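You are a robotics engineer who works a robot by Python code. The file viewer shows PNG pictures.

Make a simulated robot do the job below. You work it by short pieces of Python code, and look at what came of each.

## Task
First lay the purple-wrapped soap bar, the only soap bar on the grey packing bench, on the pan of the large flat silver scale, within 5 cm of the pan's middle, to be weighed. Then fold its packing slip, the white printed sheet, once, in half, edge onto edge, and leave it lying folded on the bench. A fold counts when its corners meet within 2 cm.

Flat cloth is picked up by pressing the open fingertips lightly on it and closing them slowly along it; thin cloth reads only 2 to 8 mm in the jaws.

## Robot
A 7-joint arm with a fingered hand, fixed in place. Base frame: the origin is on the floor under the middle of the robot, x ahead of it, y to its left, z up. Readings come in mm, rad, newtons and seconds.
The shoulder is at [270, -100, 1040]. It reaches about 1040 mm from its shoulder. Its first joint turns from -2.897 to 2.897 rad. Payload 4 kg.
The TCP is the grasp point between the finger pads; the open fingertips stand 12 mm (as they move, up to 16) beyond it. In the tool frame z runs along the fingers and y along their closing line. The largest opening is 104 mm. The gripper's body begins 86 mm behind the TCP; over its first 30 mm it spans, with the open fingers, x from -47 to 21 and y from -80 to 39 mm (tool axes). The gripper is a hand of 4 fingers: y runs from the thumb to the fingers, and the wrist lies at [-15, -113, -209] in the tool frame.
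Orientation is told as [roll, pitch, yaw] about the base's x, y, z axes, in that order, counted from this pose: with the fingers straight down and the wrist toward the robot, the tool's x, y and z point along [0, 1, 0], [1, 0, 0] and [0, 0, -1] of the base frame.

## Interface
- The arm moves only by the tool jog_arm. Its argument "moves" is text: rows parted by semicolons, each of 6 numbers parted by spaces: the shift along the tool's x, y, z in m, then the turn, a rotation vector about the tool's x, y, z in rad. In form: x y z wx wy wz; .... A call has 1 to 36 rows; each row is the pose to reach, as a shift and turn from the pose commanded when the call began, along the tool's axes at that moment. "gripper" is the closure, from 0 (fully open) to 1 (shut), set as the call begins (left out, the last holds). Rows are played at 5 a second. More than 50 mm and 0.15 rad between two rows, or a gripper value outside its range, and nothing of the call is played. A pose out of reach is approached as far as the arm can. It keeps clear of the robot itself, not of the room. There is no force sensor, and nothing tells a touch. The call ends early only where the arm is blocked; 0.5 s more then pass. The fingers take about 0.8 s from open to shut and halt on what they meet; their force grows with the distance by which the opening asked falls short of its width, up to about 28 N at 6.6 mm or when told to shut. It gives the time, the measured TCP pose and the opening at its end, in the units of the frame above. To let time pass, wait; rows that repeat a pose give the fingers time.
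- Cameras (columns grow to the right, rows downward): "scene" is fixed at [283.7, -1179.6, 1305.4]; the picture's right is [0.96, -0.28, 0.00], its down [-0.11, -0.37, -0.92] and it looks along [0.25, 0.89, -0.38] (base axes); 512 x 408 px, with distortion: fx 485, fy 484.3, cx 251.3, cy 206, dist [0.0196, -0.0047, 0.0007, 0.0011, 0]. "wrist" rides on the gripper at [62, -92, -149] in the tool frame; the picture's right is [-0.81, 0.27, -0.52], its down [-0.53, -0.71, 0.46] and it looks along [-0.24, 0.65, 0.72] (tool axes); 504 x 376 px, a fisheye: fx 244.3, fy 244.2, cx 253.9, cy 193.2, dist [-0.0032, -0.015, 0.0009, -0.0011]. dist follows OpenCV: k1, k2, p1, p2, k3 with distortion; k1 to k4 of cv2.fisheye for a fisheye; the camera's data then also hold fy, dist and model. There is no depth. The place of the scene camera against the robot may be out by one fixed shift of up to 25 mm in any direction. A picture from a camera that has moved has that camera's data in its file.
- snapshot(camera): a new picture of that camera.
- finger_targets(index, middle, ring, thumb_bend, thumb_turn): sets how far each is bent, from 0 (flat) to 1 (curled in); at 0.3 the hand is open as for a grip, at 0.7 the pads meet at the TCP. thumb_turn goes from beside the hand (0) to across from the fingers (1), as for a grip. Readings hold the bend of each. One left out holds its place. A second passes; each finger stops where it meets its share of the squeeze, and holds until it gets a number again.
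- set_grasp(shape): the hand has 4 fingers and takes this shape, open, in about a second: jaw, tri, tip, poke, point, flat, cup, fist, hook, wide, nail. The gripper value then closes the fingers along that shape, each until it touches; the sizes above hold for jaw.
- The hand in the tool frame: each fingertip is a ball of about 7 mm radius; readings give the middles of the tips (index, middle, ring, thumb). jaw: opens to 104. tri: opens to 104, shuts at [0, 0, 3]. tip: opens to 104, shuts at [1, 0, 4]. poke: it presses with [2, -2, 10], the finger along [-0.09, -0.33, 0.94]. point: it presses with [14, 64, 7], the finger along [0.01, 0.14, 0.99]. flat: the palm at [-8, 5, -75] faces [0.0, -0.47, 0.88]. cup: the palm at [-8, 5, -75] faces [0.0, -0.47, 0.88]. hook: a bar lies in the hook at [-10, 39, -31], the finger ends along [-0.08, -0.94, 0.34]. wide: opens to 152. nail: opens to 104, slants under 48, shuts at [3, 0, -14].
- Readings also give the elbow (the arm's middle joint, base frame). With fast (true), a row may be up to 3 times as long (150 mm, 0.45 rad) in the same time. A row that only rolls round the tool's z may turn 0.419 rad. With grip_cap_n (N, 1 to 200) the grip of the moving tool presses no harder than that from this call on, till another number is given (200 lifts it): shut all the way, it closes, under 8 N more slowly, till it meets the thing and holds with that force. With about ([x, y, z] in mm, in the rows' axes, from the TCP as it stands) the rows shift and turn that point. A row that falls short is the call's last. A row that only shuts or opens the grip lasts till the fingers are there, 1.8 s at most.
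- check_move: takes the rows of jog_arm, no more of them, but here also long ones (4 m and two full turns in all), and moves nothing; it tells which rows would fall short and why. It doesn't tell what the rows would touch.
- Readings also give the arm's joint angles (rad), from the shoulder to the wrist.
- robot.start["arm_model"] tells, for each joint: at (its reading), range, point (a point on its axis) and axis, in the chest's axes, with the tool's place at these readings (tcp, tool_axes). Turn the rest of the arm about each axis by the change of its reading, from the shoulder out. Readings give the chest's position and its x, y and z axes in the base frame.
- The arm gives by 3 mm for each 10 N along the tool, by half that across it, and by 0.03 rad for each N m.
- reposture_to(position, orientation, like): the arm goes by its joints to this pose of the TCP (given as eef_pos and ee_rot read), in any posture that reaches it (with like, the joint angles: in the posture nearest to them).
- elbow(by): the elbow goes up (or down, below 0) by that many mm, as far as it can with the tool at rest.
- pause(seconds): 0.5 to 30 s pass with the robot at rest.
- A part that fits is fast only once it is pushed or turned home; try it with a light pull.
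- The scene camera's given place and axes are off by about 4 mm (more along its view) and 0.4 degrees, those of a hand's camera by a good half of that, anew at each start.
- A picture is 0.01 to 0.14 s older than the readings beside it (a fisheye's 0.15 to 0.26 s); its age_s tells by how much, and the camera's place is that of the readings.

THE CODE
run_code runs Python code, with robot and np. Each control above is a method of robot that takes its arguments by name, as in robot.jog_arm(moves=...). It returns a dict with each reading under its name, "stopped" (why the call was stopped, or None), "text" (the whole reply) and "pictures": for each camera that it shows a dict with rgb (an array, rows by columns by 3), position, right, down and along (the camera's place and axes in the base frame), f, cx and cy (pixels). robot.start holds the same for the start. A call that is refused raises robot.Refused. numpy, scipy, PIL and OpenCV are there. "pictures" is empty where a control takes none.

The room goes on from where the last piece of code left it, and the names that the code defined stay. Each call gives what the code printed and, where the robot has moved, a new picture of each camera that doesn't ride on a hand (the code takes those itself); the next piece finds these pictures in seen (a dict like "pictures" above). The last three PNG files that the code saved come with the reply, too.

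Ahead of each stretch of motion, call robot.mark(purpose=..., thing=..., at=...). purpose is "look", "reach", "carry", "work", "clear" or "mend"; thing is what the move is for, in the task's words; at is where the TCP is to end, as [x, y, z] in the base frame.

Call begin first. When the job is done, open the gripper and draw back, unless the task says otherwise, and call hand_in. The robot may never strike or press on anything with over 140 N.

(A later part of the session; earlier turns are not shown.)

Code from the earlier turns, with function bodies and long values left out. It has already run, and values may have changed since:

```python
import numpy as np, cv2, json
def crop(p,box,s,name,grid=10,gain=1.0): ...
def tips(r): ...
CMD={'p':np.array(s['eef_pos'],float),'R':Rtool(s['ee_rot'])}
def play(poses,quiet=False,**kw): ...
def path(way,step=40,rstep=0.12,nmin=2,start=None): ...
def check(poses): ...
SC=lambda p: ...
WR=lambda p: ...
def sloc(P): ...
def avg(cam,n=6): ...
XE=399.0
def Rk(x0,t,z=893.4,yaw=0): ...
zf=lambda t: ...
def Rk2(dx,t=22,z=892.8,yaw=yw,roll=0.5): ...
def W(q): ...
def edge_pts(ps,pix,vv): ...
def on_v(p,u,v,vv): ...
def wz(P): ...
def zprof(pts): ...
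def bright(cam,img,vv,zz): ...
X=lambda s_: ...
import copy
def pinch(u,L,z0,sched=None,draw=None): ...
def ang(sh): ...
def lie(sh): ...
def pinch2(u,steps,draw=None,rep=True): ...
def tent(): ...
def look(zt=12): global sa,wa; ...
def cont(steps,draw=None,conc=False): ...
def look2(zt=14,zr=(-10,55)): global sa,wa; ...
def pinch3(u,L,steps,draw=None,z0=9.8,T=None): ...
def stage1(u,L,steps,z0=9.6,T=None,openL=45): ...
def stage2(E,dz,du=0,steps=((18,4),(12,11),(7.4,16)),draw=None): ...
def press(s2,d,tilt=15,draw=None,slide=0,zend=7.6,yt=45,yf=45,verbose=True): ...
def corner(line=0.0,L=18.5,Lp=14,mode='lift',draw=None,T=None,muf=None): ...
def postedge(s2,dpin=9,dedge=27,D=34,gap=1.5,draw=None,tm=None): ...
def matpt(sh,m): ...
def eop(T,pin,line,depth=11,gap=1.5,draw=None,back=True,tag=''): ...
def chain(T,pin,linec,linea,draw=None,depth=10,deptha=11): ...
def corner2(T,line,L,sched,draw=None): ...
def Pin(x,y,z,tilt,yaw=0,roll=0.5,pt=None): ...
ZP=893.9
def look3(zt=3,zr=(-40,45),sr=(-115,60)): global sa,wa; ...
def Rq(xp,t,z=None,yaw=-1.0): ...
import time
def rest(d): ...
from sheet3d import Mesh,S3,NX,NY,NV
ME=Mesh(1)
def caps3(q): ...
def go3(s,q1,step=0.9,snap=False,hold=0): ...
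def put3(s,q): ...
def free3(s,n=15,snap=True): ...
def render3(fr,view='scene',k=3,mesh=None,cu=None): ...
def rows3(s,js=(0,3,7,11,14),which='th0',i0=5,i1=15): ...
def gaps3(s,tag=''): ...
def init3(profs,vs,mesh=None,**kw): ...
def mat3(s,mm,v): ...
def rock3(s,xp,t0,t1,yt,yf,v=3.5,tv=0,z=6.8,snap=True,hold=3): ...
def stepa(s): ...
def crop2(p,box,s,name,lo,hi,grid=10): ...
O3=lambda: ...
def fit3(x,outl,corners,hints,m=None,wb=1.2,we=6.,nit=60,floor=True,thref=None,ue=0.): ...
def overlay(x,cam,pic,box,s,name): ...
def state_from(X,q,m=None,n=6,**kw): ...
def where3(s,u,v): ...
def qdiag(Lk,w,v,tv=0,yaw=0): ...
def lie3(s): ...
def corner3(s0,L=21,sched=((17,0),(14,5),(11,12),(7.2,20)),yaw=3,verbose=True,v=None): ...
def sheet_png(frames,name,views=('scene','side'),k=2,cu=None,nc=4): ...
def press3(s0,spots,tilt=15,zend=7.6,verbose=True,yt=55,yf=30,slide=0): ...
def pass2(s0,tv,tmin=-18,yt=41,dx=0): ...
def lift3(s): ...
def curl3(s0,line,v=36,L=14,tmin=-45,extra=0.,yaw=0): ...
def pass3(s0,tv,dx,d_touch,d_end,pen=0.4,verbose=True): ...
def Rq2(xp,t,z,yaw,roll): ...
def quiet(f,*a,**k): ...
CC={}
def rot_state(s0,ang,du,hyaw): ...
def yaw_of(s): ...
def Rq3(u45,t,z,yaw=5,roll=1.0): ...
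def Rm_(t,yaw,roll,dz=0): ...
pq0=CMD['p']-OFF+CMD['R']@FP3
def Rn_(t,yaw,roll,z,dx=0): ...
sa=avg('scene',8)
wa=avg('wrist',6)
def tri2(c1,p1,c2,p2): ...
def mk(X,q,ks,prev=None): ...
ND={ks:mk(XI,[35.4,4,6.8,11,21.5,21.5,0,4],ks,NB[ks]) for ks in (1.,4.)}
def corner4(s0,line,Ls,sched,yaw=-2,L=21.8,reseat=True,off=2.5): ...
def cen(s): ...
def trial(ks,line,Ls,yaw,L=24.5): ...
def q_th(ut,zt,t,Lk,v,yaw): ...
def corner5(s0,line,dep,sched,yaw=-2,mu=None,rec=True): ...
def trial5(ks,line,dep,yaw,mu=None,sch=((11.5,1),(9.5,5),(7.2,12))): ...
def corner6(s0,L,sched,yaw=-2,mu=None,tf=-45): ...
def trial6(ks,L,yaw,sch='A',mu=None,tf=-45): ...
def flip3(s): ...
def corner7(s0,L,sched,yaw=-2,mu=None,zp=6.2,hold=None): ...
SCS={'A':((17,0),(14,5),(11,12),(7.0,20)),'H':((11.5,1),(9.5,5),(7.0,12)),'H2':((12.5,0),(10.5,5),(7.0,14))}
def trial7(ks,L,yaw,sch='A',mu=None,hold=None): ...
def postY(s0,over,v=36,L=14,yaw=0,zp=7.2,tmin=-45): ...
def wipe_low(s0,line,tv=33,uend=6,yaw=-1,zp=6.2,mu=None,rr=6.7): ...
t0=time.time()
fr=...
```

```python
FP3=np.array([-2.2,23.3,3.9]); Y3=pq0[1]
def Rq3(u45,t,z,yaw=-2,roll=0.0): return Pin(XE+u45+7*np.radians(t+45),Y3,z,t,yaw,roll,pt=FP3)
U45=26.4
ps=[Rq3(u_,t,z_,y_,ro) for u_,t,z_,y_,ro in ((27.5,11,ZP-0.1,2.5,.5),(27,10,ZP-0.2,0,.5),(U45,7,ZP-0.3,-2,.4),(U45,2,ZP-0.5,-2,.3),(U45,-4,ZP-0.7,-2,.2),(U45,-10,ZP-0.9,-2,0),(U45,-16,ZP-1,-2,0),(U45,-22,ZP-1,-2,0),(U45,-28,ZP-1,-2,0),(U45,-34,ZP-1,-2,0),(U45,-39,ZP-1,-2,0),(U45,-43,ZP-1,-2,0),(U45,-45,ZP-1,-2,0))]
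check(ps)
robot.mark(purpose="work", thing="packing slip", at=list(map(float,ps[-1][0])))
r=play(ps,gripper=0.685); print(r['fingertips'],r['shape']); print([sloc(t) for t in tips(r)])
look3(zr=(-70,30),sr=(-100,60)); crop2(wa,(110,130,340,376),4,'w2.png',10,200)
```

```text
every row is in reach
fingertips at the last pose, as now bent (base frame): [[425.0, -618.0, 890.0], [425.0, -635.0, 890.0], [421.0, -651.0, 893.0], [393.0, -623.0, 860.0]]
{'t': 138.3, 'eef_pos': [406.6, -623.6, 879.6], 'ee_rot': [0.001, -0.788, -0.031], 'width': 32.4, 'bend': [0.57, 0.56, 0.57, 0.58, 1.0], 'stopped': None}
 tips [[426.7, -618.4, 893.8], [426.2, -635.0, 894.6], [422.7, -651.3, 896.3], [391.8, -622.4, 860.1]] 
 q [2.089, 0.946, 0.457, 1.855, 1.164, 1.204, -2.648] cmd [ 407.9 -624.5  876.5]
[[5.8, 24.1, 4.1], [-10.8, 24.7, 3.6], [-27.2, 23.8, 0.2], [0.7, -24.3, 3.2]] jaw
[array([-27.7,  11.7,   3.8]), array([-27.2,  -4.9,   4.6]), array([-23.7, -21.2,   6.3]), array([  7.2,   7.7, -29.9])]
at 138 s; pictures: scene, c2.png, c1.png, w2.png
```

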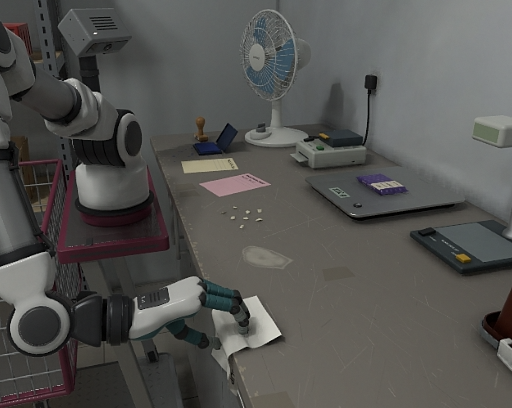

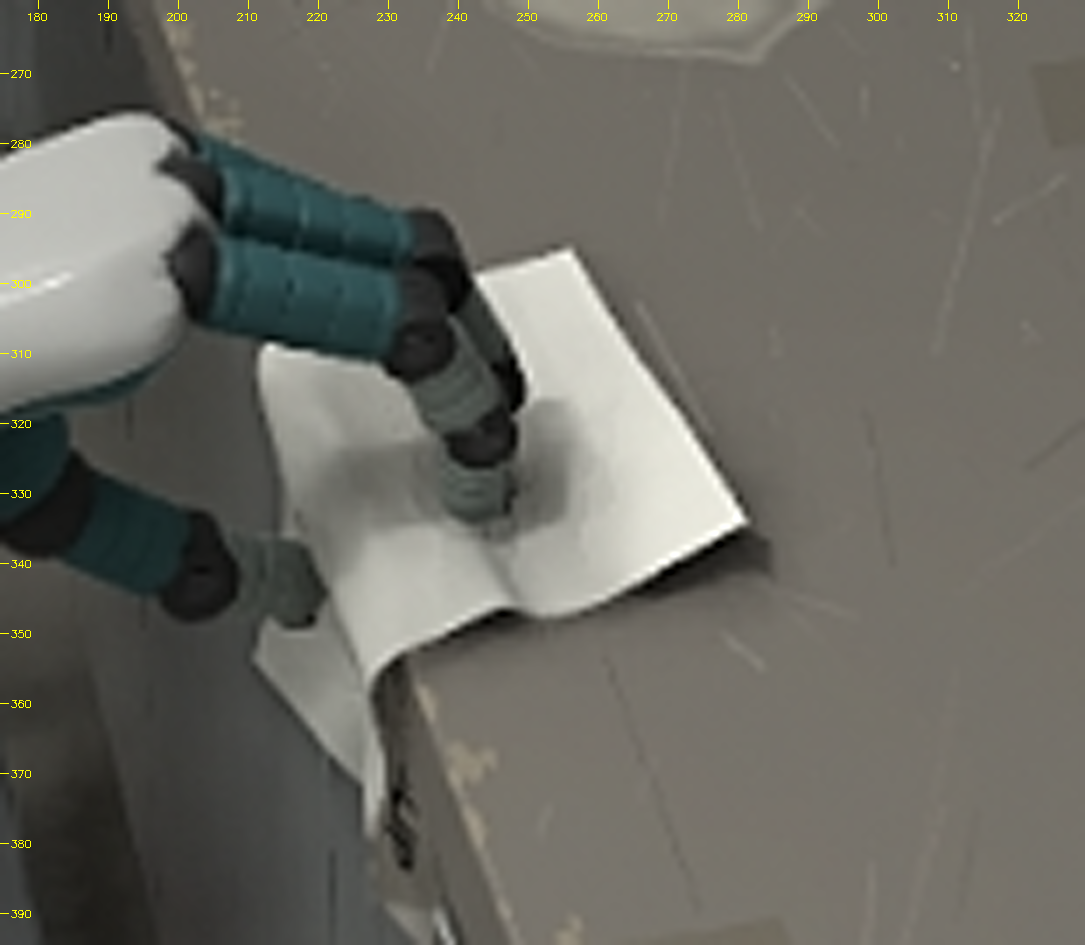

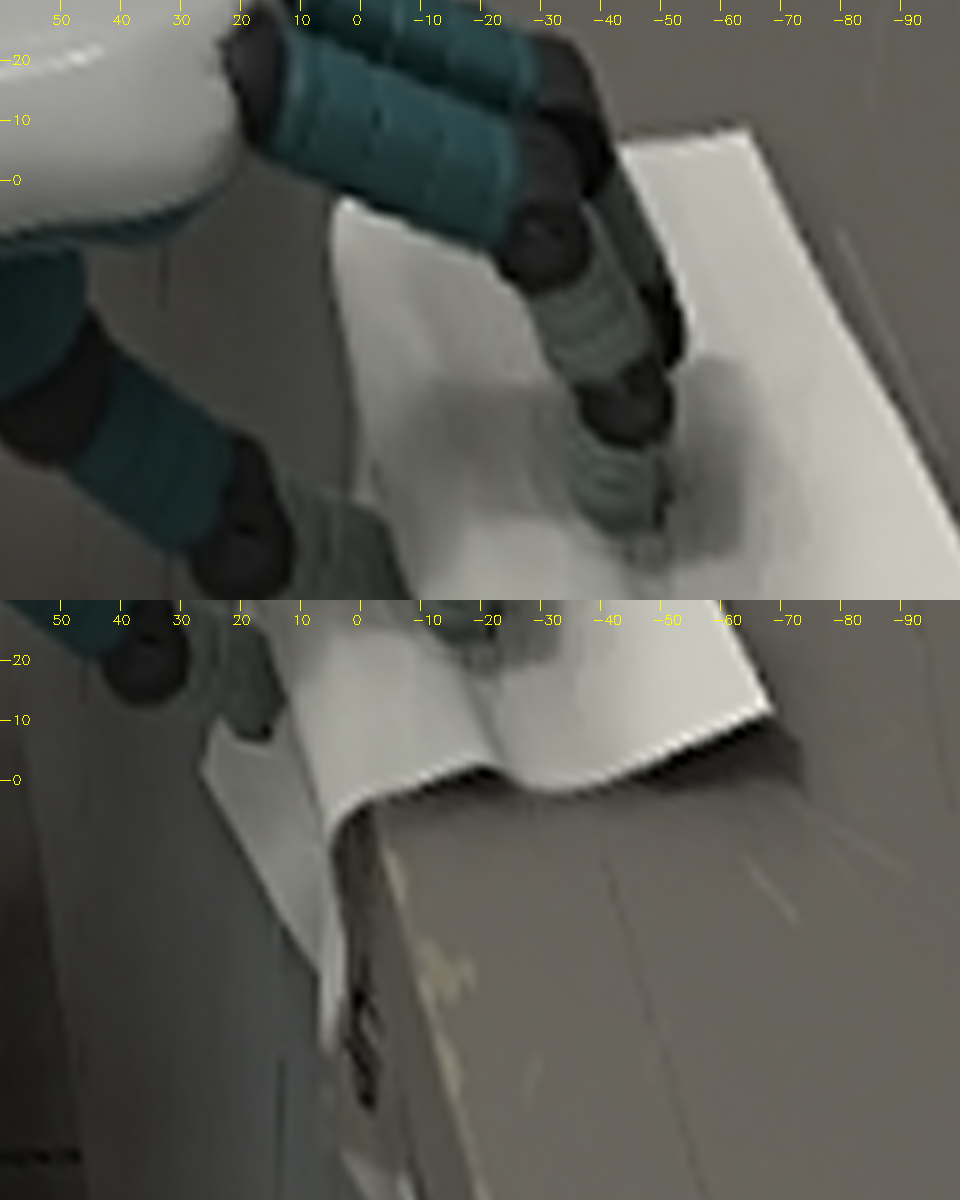

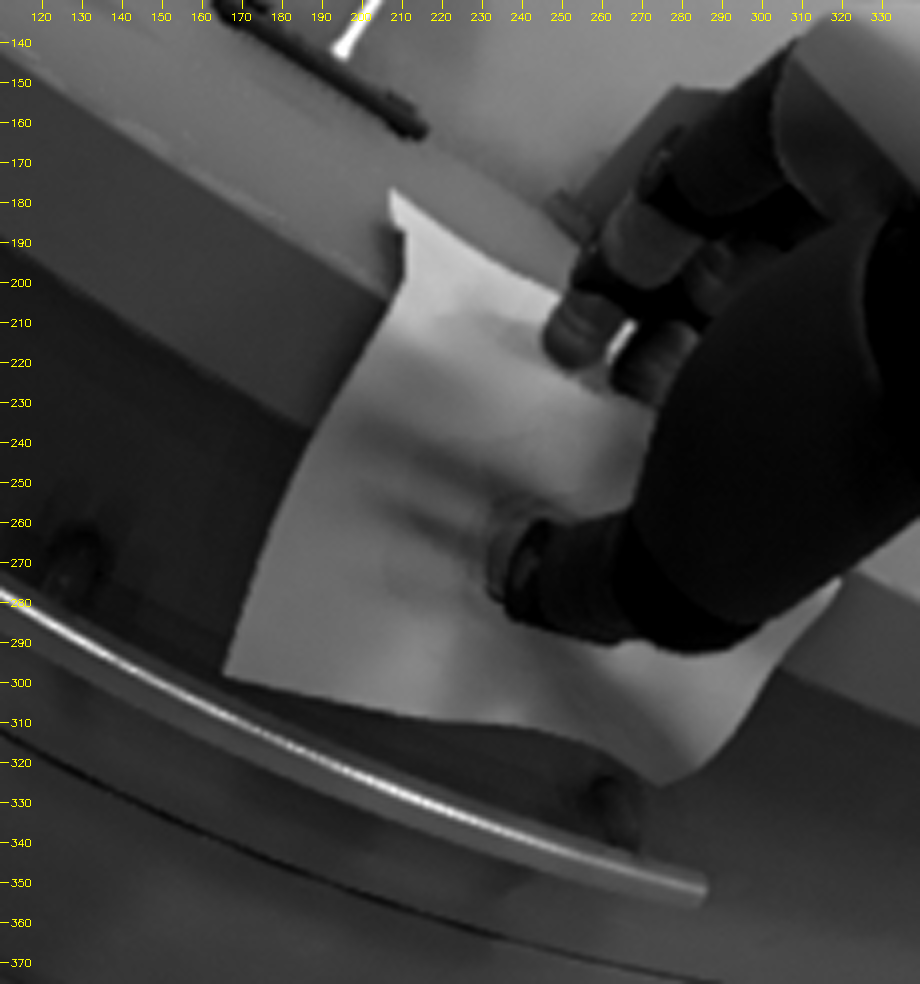

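```python
sa_d,wa_d=sa,wa; cS,cW=SC(sa),WR(wa)
outl=[(cS,'+y',[(242.8,298.6),(213,308.5),(211.4,311.6)],1),
(cS,'near',[(217.4,362),(226,371.6)],.7),
(cS,'-y',[(273,338.5),(264.5,343.5),(257.4,347),(252.4,347.8),(247.4,346.2),(240.2,349.2),(233,352.4),(228.8,355.5),(227.5,358.8),(228.8,365.2),(229.5,372.4),(228.5,378.8)],1),
(cS,'far',[(265,309),(274,323)],1),
(cW,'+y',[(207,183.3),(210.5,189),(210.3,200.8),(204.5,210.8),(193.3,228.3),(182,249.5),(173.3,272)],.6),
(cW,'near',[(192,304.5),(217,310),(244.5,312),(262,317.5)],.6),
(cW,'-y',[(285.8,320.8),(295.8,309.5),(305.8,293.3),(320,275.8)],.6),(cW,'far',[(227,192),(249.5,203.3)],.6)]
corn=[(cS,14*NX,(210.8,353.5),1),(cS,20,(281.2,334.2),1),(cS,14*NX+20,(256.4,294.9),1),(cW,14*NX,(165,298.5),.6),(cW,14*NX+20,(207.5,176.3),.6),(cW,0,(274.5,326),.6)]
x=CC[1.,24,-3,'A',None,None][0].frames[0][0].copy()
XJ=fit3(x,outl,corn,[],we=3.0,wb=1.3,nit=60,thref=ME.ang(x),floor=False)
overlay(XJ,cS,sa,(195,285,295,400),7,'c1.png'); overlay(XJ,cW,wa,(150,160,340,350),4,'w2.png')
s=S3(ME,XJ); s.snap(); rows3(s,i0=2); sheet_png(s.frames,'m1.png',k=3,views=('top','side')); print(s.grid()[[0,7,14]][:,[0,7,10,11,15,20]].round(0)); print(where3(s,27.5,4),yaw_of(s))
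i=np.argmin(np.linalg.norm(XJ-[0,7.7,-28],axis=1)); print('thumb vertex',ME.X[i],XJ[i].round(1)); i=np.argmin(np.linalg.norm(XJ-[27.5,3.4,0],axis=1)); print('finger vertex',ME.X[i],XJ[i].round(1))
```

```text
rms px 0.39 strain rms 0.002 max 0.011
   m      15   22   30   37   44   52   59   67   74   81   89   96  104  111
 v -52    -8   -9   -8   -5   13    7   -6  -49  -30   -3   -7  -35   23   17  sum(52..96) -122
 v -30    -1  -11  -13   -7   -1    1   -6  -33  -28  -22  -10   -8    7   13  sum(52..96) -104
 v  +0    17    6   -7  -13   -7   10   -7  -33  -25  -35   -8   -1    4   15  sum(52..96) -99
 v +30    11   13    9    1   -7    1   -5  -21  -27  -36  -13   -4    1    2  sum(52..96) -104
 v +52     1    7    8   10    4   -2   -4  -10  -25  -46   -5   -4   -7   -2  sum(52..96) -95
[[[  5. -59. -68.]
  [ -4. -56. -20.]
  [ -1. -55.  -0.]
  [  6. -54.   2.]
  [ 35. -52.  -1.]
  [ 69. -50.  11.]]

 [[  4.  -8. -72.]
  [ -5.  -4. -23.]
  [ -4.  -2.  -2.]
  [  2.  -2.   3.]
  [ 32.   0.  -0.]
  [ 68.   2.   7.]]

 [[-11.  42. -76.]
  [ -3.  49. -26.]
  [ -4.  50.  -4.]
  [ -1.  50.   2.]
  [ 29.  52.   6.]
  [ 65.  54.   7.]]]
107.0 2.3
thumb vertex [44.4 15.   0. ] [ -4.7  10.9 -31.1]
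finger vertex [103.6   0.    0. ] [24.3 -0.4  0.5]
at 138 s; pictures: c1.png, w2.png, m1.png
```

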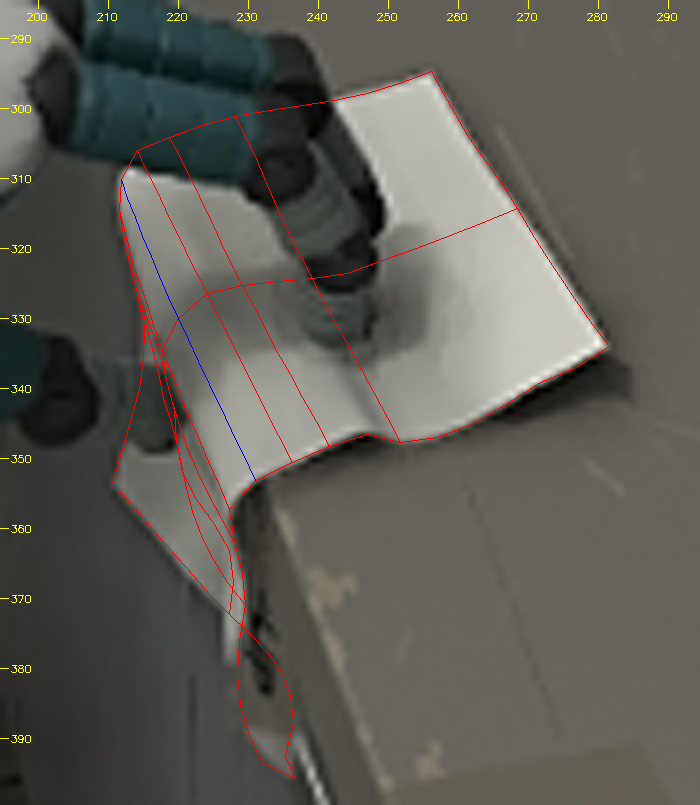

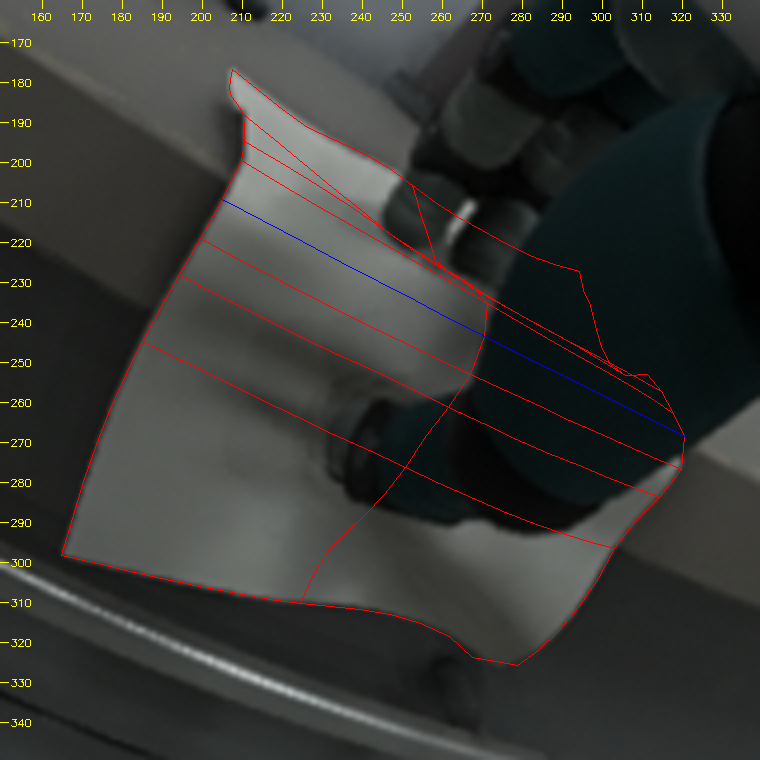

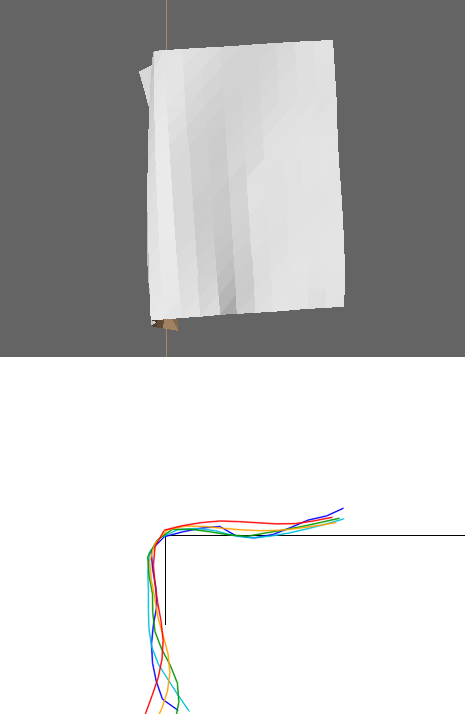

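```python
def stageA(s0,mu=None,L=24.3,yaw=-2,zp=6.2):
    s=copy.deepcopy(s0); s.frames=[]; v=s.q[1]
    if mu: s.mut,s.muf=mu
    put3(s,[s.q[0],v,6.8,11,21.5,21.5,1.5,yaw]); q=s.q.copy(); q[2]=zp; go3(s,q,step=0.3,hold=2); uf=2*L*0.7071-zp-0.4
    go3(s,[uf+6.3*np.radians(56),v,zp,11,L,L,1.5,yaw],step=0.4,hold=2)
    for a in np.linspace(11,-45,7)[1:]: go3(s,[uf+6.3*np.radians(a+45),v,zp,a,L,L,1.5,yaw])
    s.settle(3); s.snap(); print('stage A dev from fit',np.sqrt(((s.x-XJ)**2).sum(1).mean()).round(1),'far',s.grid()[[0,14],20].round(0).tolist(),'near',s.grid()[[0,14],0].round(0).tolist()); return s
def stageB(s0,tv,sched,zp=6.2,yaw=None):
    s=copy.deepcopy(s0); s.frames=[]; v=s.q[1]; yaw=s.q[7] if yaw is None else yaw; w0=np.sqrt(2)*(zp+0.15)
    q=s.q.copy(); q[6]=tv; go3(s,q,step=0.4,hold=2,snap=True)
    for Lk,o in sched: go3(s,qdiag(Lk,w0-Lk+o,v,tv,yaw),step=0.6,snap=True,hold=2)
    go3(s,qdiag(sched[-1][0],75,v,tv,yaw),step=1.8,hold=3); z=s.x[:,2].mean().round()
    c,_=quiet(lie3,s); f,o1=quiet(flip3,c); p_,o2=quiet(press3,f,[(7,25),(6,-25)],verbose=False,tilt=5,yt=8,yf=8)
    print('tv',tv,'z',z,o1.strip(),cen(f),'|',o2.strip().split('\n')[-1],cen(p_),flush=True); return c,f,p_
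t0=time.time(); SAa=stageA(ND[1.]); SAb=stageA(ND[1.],(.35,.9)); RB={}
for nm_,S_ in (('a',SAa),('b',SAb)):
    for tv in (1,6,10): RB[nm_,tv]=stageB(S_,tv,SCS['A'])
print(time.time()-t0); sheet_png(RB['a',6][0].frames+RB['a',6][1].frames+RB['a',6][2].frames[-1:],'m1.png')
```

```text
stage A dev from fit 4.3 far [[70.0, -48.0, 14.0], [62.0, 55.0, 7.0]] near [[12.0, -61.0, -61.0], [-7.0, 36.0, -79.0]]
stage A dev from fit 4.1 far [[70.0, -49.0, 14.0], [63.0, 55.0, 7.0]] near [[12.0, -60.0, -62.0], [-7.0, 37.0, -79.0]]
tv 1 z 40.0 flipped gap -y 52.4 +y 55.9 [[-9.0, 8.0, -51.0], [-20.0, 13.0, -50.0]] h 64 [75, 79, 81] |   press 6 -25 gap -y 15.1 +y 17.4 [[11.0, 5.0, -9.0], [-5.0, 10.0, -14.0]] h 23 [73, 74, 78]
tv 6 z 38.0 flipped gap -y 41.1 +y 41.5 [[1.0, 8.0, -40.0], [-13.0, 13.0, -37.0]] h 53 [74, 79, 81] |   press 6 -25 gap -y 12.7 +y 17.0 [[9.0, 4.0, -8.0], [-6.0, 8.0, -14.0]] h 21 [74, 74, 78]
tv 10 z 35.0 flipped gap -y 43.3 +y 44.1 [[-1.0, 8.0, -43.0], [-14.0, 13.0, -40.0]] h 56 [74, 79, 81] |   press 6 -25 gap -y 14.0 +y 17.2 [[10.0, 5.0, -8.0], [-6.0, 9.0, -14.0]] h 21 [74, 74, 78]
tv 1 z 41.0 flipped gap -y 51.6 +y 55.5 [[-9.0, 8.0, -50.0], [-20.0, 13.0, -50.0]] h 64 [75, 80, 81] |   press 6 -25 gap -y 11.5 +y 14.8 [[7.0, 3.0, -8.0], [-5.0, 6.0, -12.0]] h 22 [74, 74, 76]
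tv 6 z 39.0 flipped gap -y 36.1 +y 37.4 [[2.0, 7.0, -35.0], [-12.0, 12.0, -34.0]] h 49 [74, 79, 81] |   press 6 -25 gap -y 11.2 +y 15.5 [[7.0, 4.0, -8.0], [-7.0, 7.0, -12.0]] h 21 [74, 74, 78]
tv 10 z 38.0 flipped gap -y 42.1 +y 43.9 [[-2.0, 7.0, -41.0], [-14.0, 12.0, -40.0]] h 55 [74, 80, 81] |   press 6 -25 gap -y 11.3 +y 15.5 [[7.0, 4.0, -8.0], [-6.0, 7.0, -12.0]] h 21 [74, 74, 78]
82.606600522995
at 138 s; pictures: m1.png
```

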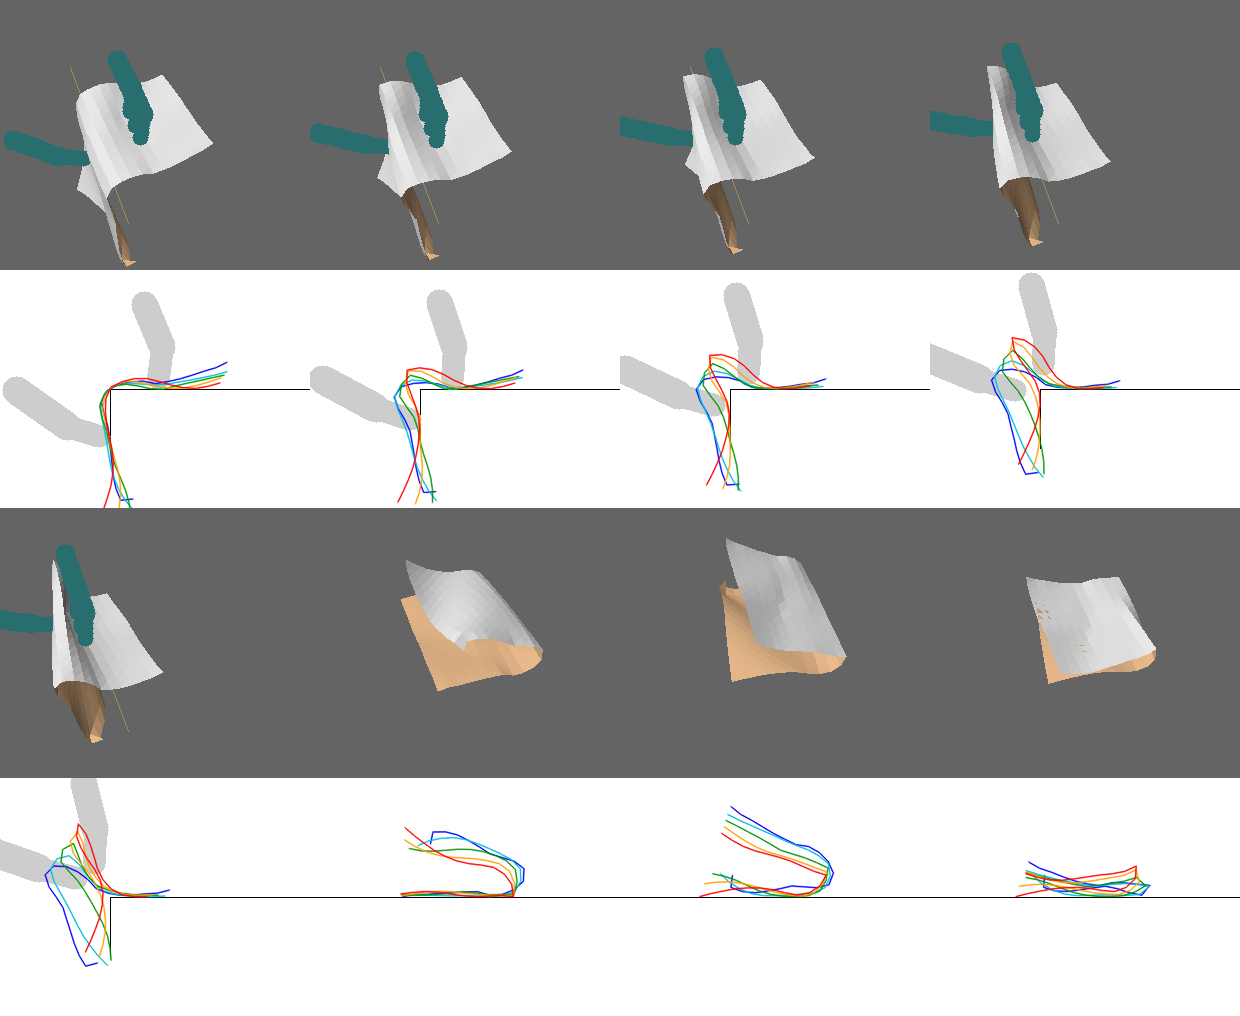

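```python
PC0,RC0=CMD['p'].copy(),CMD['R'].copy()
def Dg(dw): return (PC0-RC0[:,2]*dw,RC0)
robot.mark(purpose="work", thing="packing slip", at=list(map(float,Dg(37)[0])))
r=play([Dg(d) for d in (0.7,2.5,4.5,6.2,6.8)],gripper=0.822); print(r['fingertips']); print([sloc(t) for t in tips(r)])
def look4(box=(185,275,305,400),wbox=(130,130,350,360),zr=(-70,50),sr=(-90,60)):
    global sa,wa
    sa=avg('scene',5); wa=avg('wrist',3); crop(sa,box,7,'c2.png',grid=10,gain=1.15); crop2(wa,wbox,4,'w2.png',10,200)
look4()
```

```text
{'t': 139.8, 'eef_pos': [401.2, -622.9, 883.0], 'ee_rot': [0.005, -0.782, -0.038], 'width': 28.0, 'bend': [0.6, 0.59, 0.62, 0.61, 1.0], 'stopped': None}
 tips [[419.1, -617.2, 895.3], [419.0, -635.0, 895.7], [412.9, -651.1, 895.7], [390.1, -620.8, 869.1]] 
 q [2.094, 0.935, 0.452, 1.855, 1.157, 1.208, -2.639] cmd [ 403.  -624.4  881.3]
[[6.4, 21.2, 3.8], [-11.4, 21.9, 3.8], [-27.7, 18.0, -0.2], [1.7, -17.7, 2.0]]
[array([-20.1,  13. ,   5.3]), array([-20. ,  -4.8,   5.7]), array([-13.9, -20.9,   5.7]), array([  8.9,   9.4, -20.9])]
at 140 s; pictures: scene, c2.png, w2.png
```

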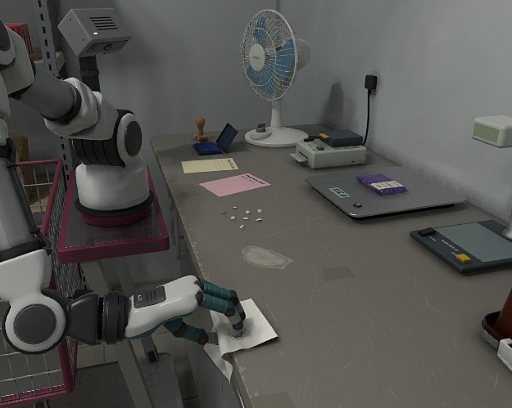

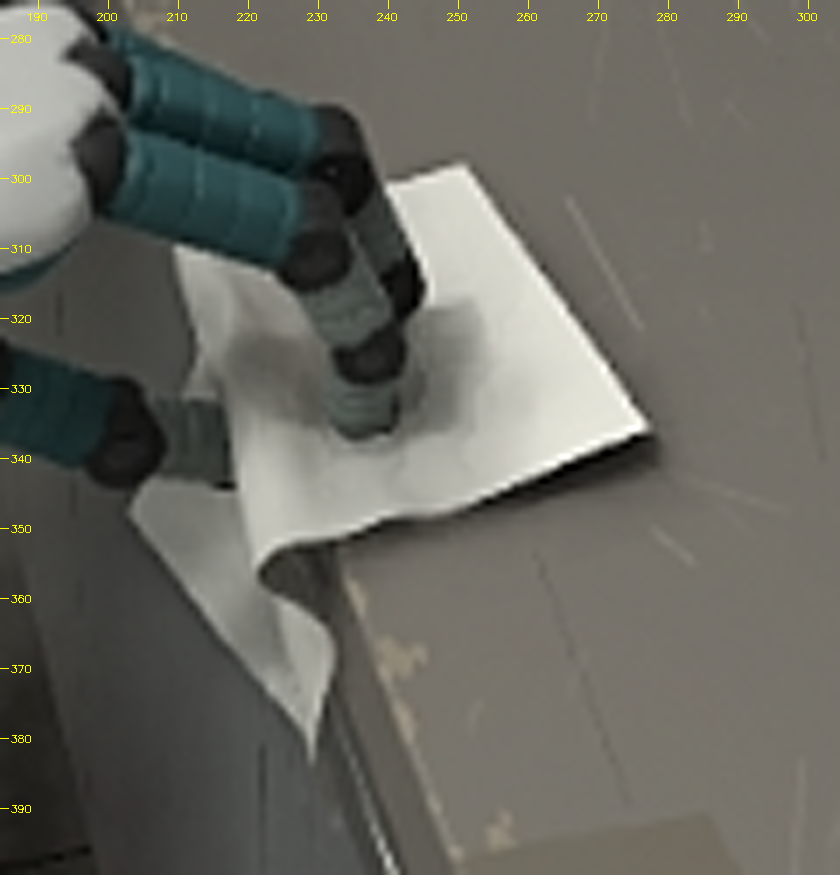

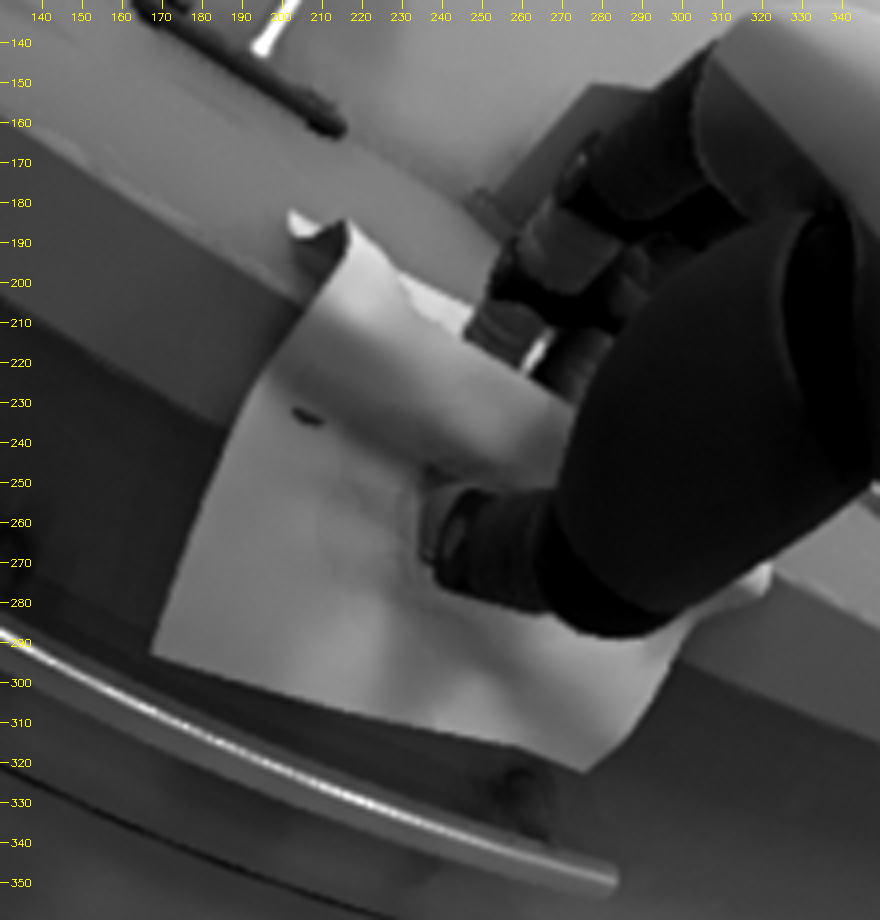

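```python
r=play([Dg(d) for d in (8.3,10.5,12.7,14.3,15)],gripper=0.885); print(r['fingertips']); print([sloc(t) for t in tips(r)])
look4()
```

```text
{'t': 141.4, 'eef_pos': [396.0, -622.3, 888.1], 'ee_rot': [0.005, -0.782, -0.038], 'width': 21.5, 'bend': [0.63, 0.61, 0.65, 0.62, 1.0], 'stopped': None}
 tips [[410.2, -617.0, 898.7], [410.7, -633.0, 897.7], [405.2, -649.7, 897.2], [388.5, -620.8, 877.5]] 
 q [2.105, 0.922, 0.45, 1.861, 1.152, 1.218, -2.63] cmd [ 397.3 -624.2  887.1]
[[5.8, 17.4, 2.4], [-10.2, 17.5, 3.8], [-27.0, 13.7, 0.6], [1.2, -12.8, 2.2]]
[array([-11.2,  13.1,   8.7]), array([-11.7,  -2.9,   7.7]), array([ -6.2, -19.5,   7.2]), array([ 10.5,   9.4, -12.5])]
at 141 s; pictures: scene, c2.png, w2.png
```

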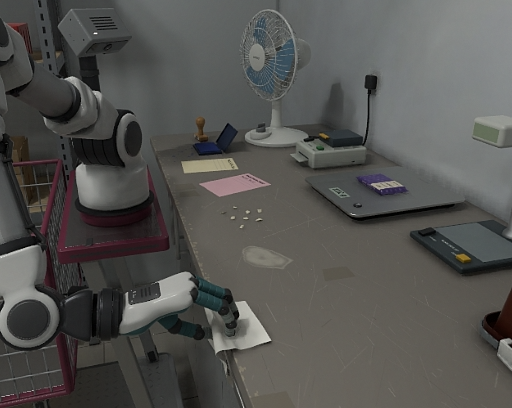

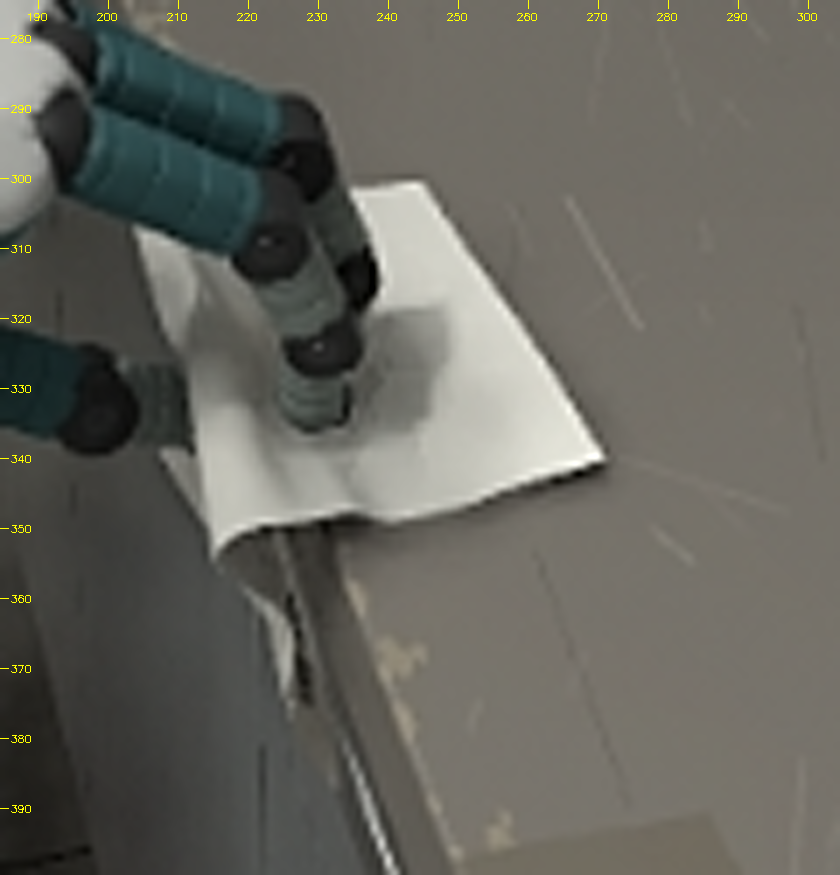

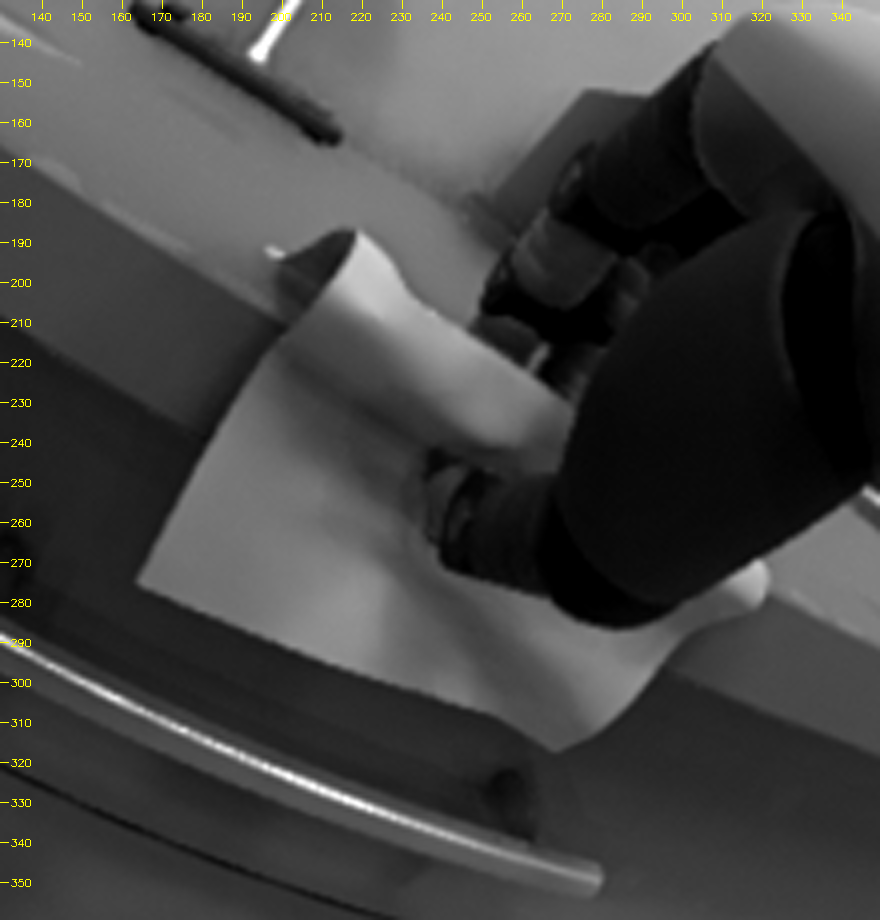

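```python
r=play([Dg(d) for d in (16,18.3,21,23.3,24.5)],gripper=0.945); print(r['fingertips']); print([sloc(t) for t in tips(r)])
look4()
```

```text
{'t': 142.9, 'eef_pos': [389.4, -621.7, 894.6], 'ee_rot': [0.005, -0.782, -0.038], 'width': 21.5, 'bend': [0.63, 0.61, 0.65, 0.62, 1.0], 'stopped': None}
 tips [[403.6, -616.4, 905.2], [404.1, -632.4, 904.2], [398.6, -649.1, 903.7], [381.9, -620.2, 884.0]] 
 q [2.114, 0.909, 0.447, 1.859, 1.145, 1.232, -2.618] cmd [ 390.5 -623.9  893.8]
[[5.8, 17.4, 2.4], [-10.2, 17.5, 3.8], [-27.0, 13.7, 0.6], [1.2, -12.8, 2.2]]
[array([-4.6, 13.7, 15.2]), array([-5.1, -2.3, 14.2]), array([  0.4, -18.9,  13.7]), array([17.1, 10. , -6. ])]
at 143 s; pictures: scene, c2.png, w2.png
```

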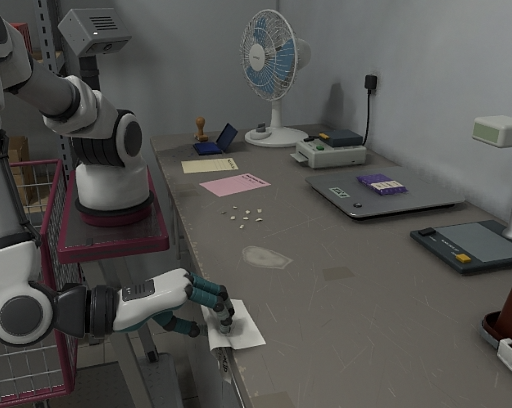

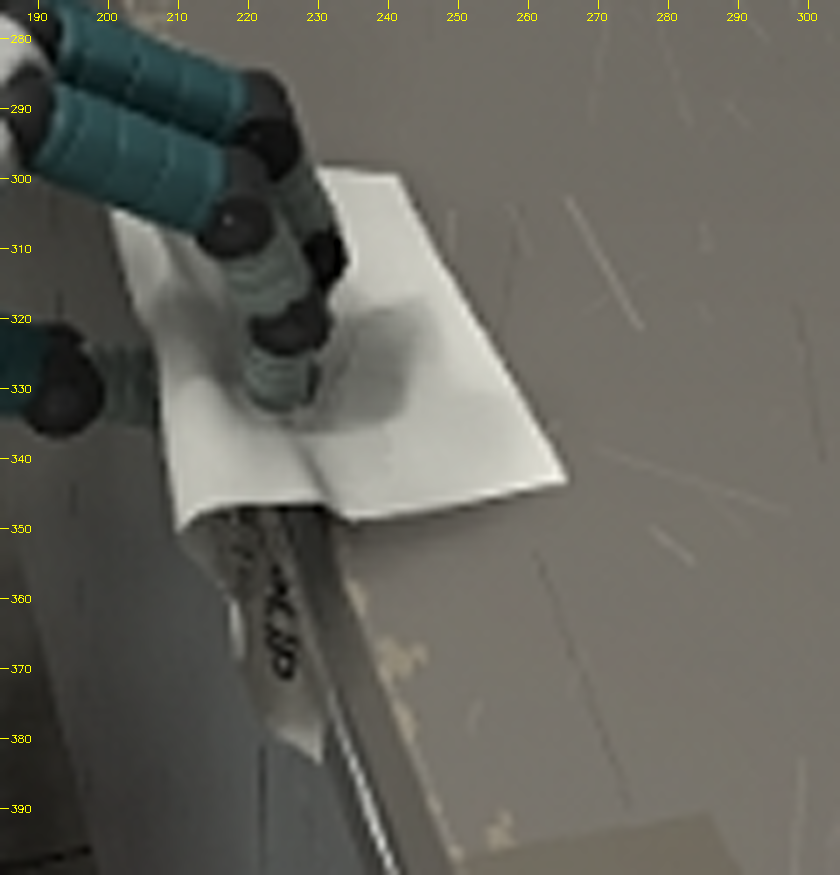

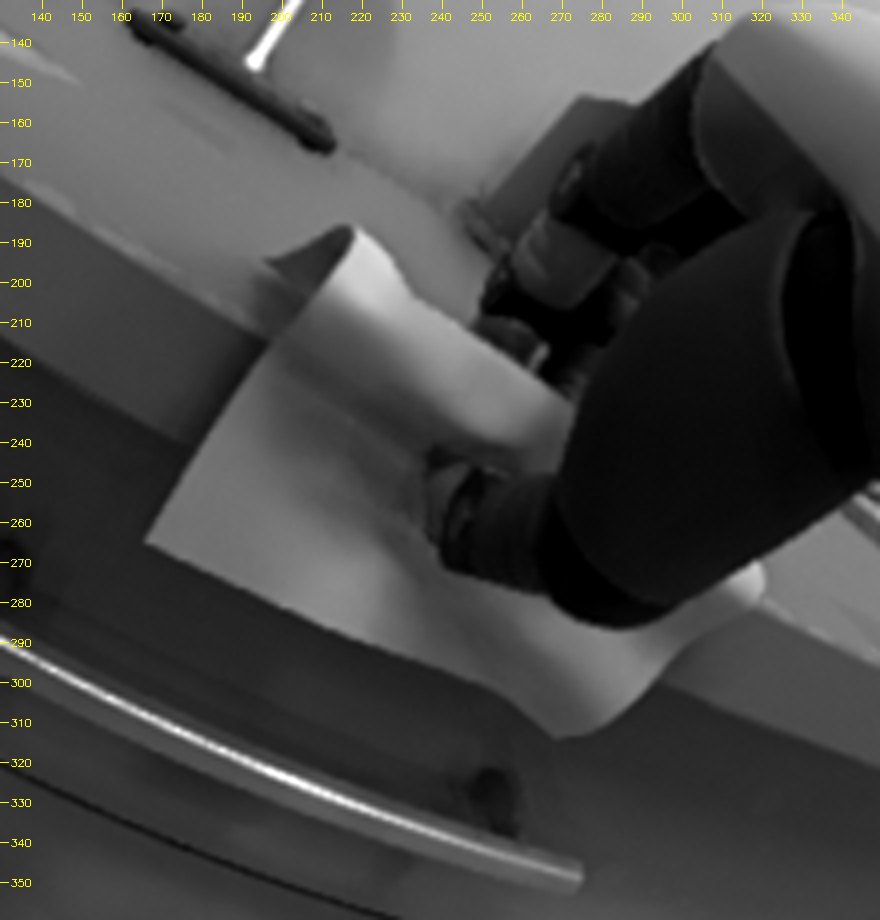

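```python
r=play([Dg(d) for d in (25,26,27,27.5)],gripper=0.95,grip_cap_n=12); print(r['fingertips']); print([sloc(t) for t in tips(r)])
look4()
```

```text
{'t': 144.2, 'eef_pos': [386.9, -622.3, 897.0], 'ee_rot': [0.003, -0.782, -0.038], 'width': 11.9, 'bend': [0.69, 0.67, 0.67, 0.75, 1.0], 'stopped': None}
 tips [[397.0, -616.6, 903.3], [397.2, -634.2, 902.9], [394.3, -649.9, 903.8], [384.8, -621.9, 895.0]] 
 q [2.117, 0.904, 0.447, 1.859, 1.143, 1.237, -2.615] cmd [ 388.4 -623.8  895.9]
[[6.1, 11.5, 2.5], [-11.5, 11.8, 3.4], [-27.3, 10.8, 1.0], [0.3, -2.9, -0.1]]
[array([ 2. , 13.6, 13.3]), array([ 1.8, -4. , 12.9]), array([  4.7, -19.7,  13.8]), array([14.2,  8.2,  5. ])]
at 144 s; pictures: scene, c2.png, w2.png
```

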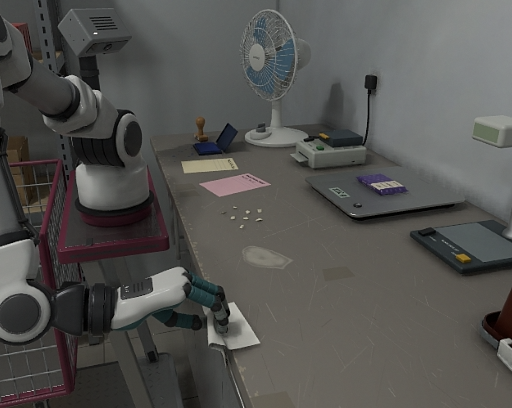

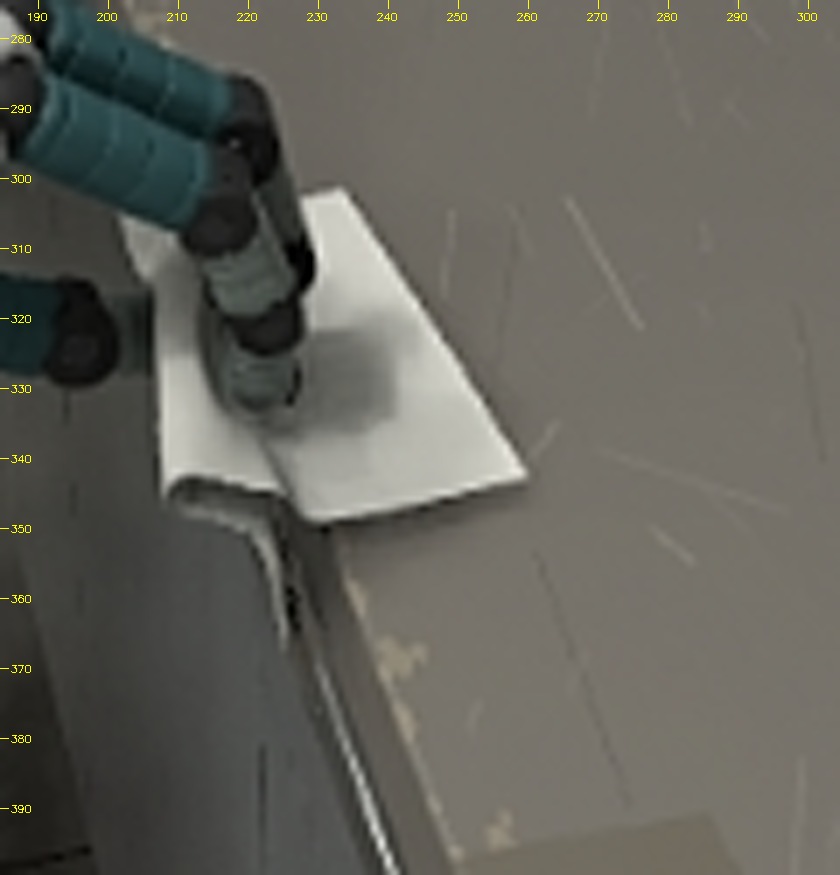

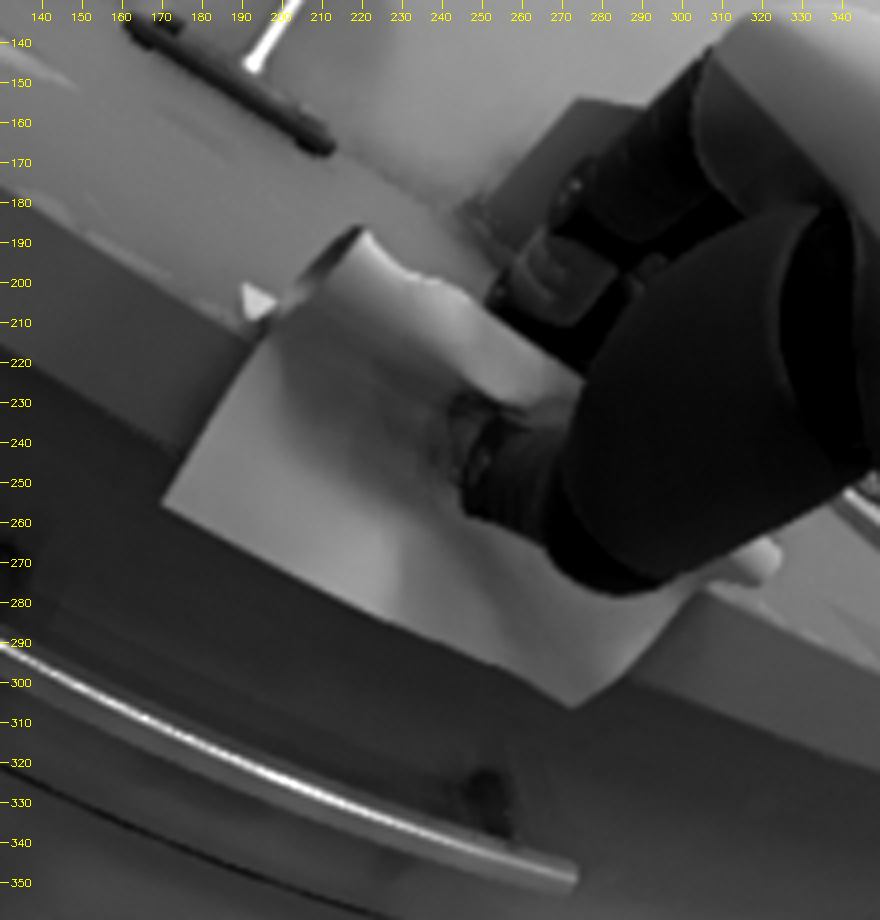

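```python
ps=path([Dg(85)],step=14)
robot.mark(purpose="work", thing="packing slip", at=list(map(float,ps[-1][0])))
r=play(ps); print(r['fingertips']); print([sloc(t) for t in tips(r)])
look4(box=(150,250,280,380))
```

```text
{'t': 145.7, 'eef_pos': [346.7, -622.2, 938.1], 'ee_rot': [0.001, -0.786, -0.034], 'width': 9.9, 'bend': [0.69, 0.68, 0.69, 0.74, 1.0], 'stopped': None}
 tips [[356.8, -616.4, 944.5], [354.9, -633.2, 944.5], [352.4, -649.1, 943.2], [344.6, -621.8, 936.1]] 
 q [2.175, 0.831, 0.433, 1.843, 1.103, 1.328, -2.543] cmd [ 347.8 -622.4  936.6]
[[6.1, 11.5, 2.5], [-10.7, 10.6, 1.5], [-26.7, 8.3, 1.0], [0.3, -2.9, -0.1]]
[array([42.2, 13.7, 54.5]), array([44.1, -3. , 54.5]), array([ 46.6, -19. ,  53.2]), array([54.4,  8.3, 46.1])]
at 146 s; pictures: scene, c2.png, w2.png
```

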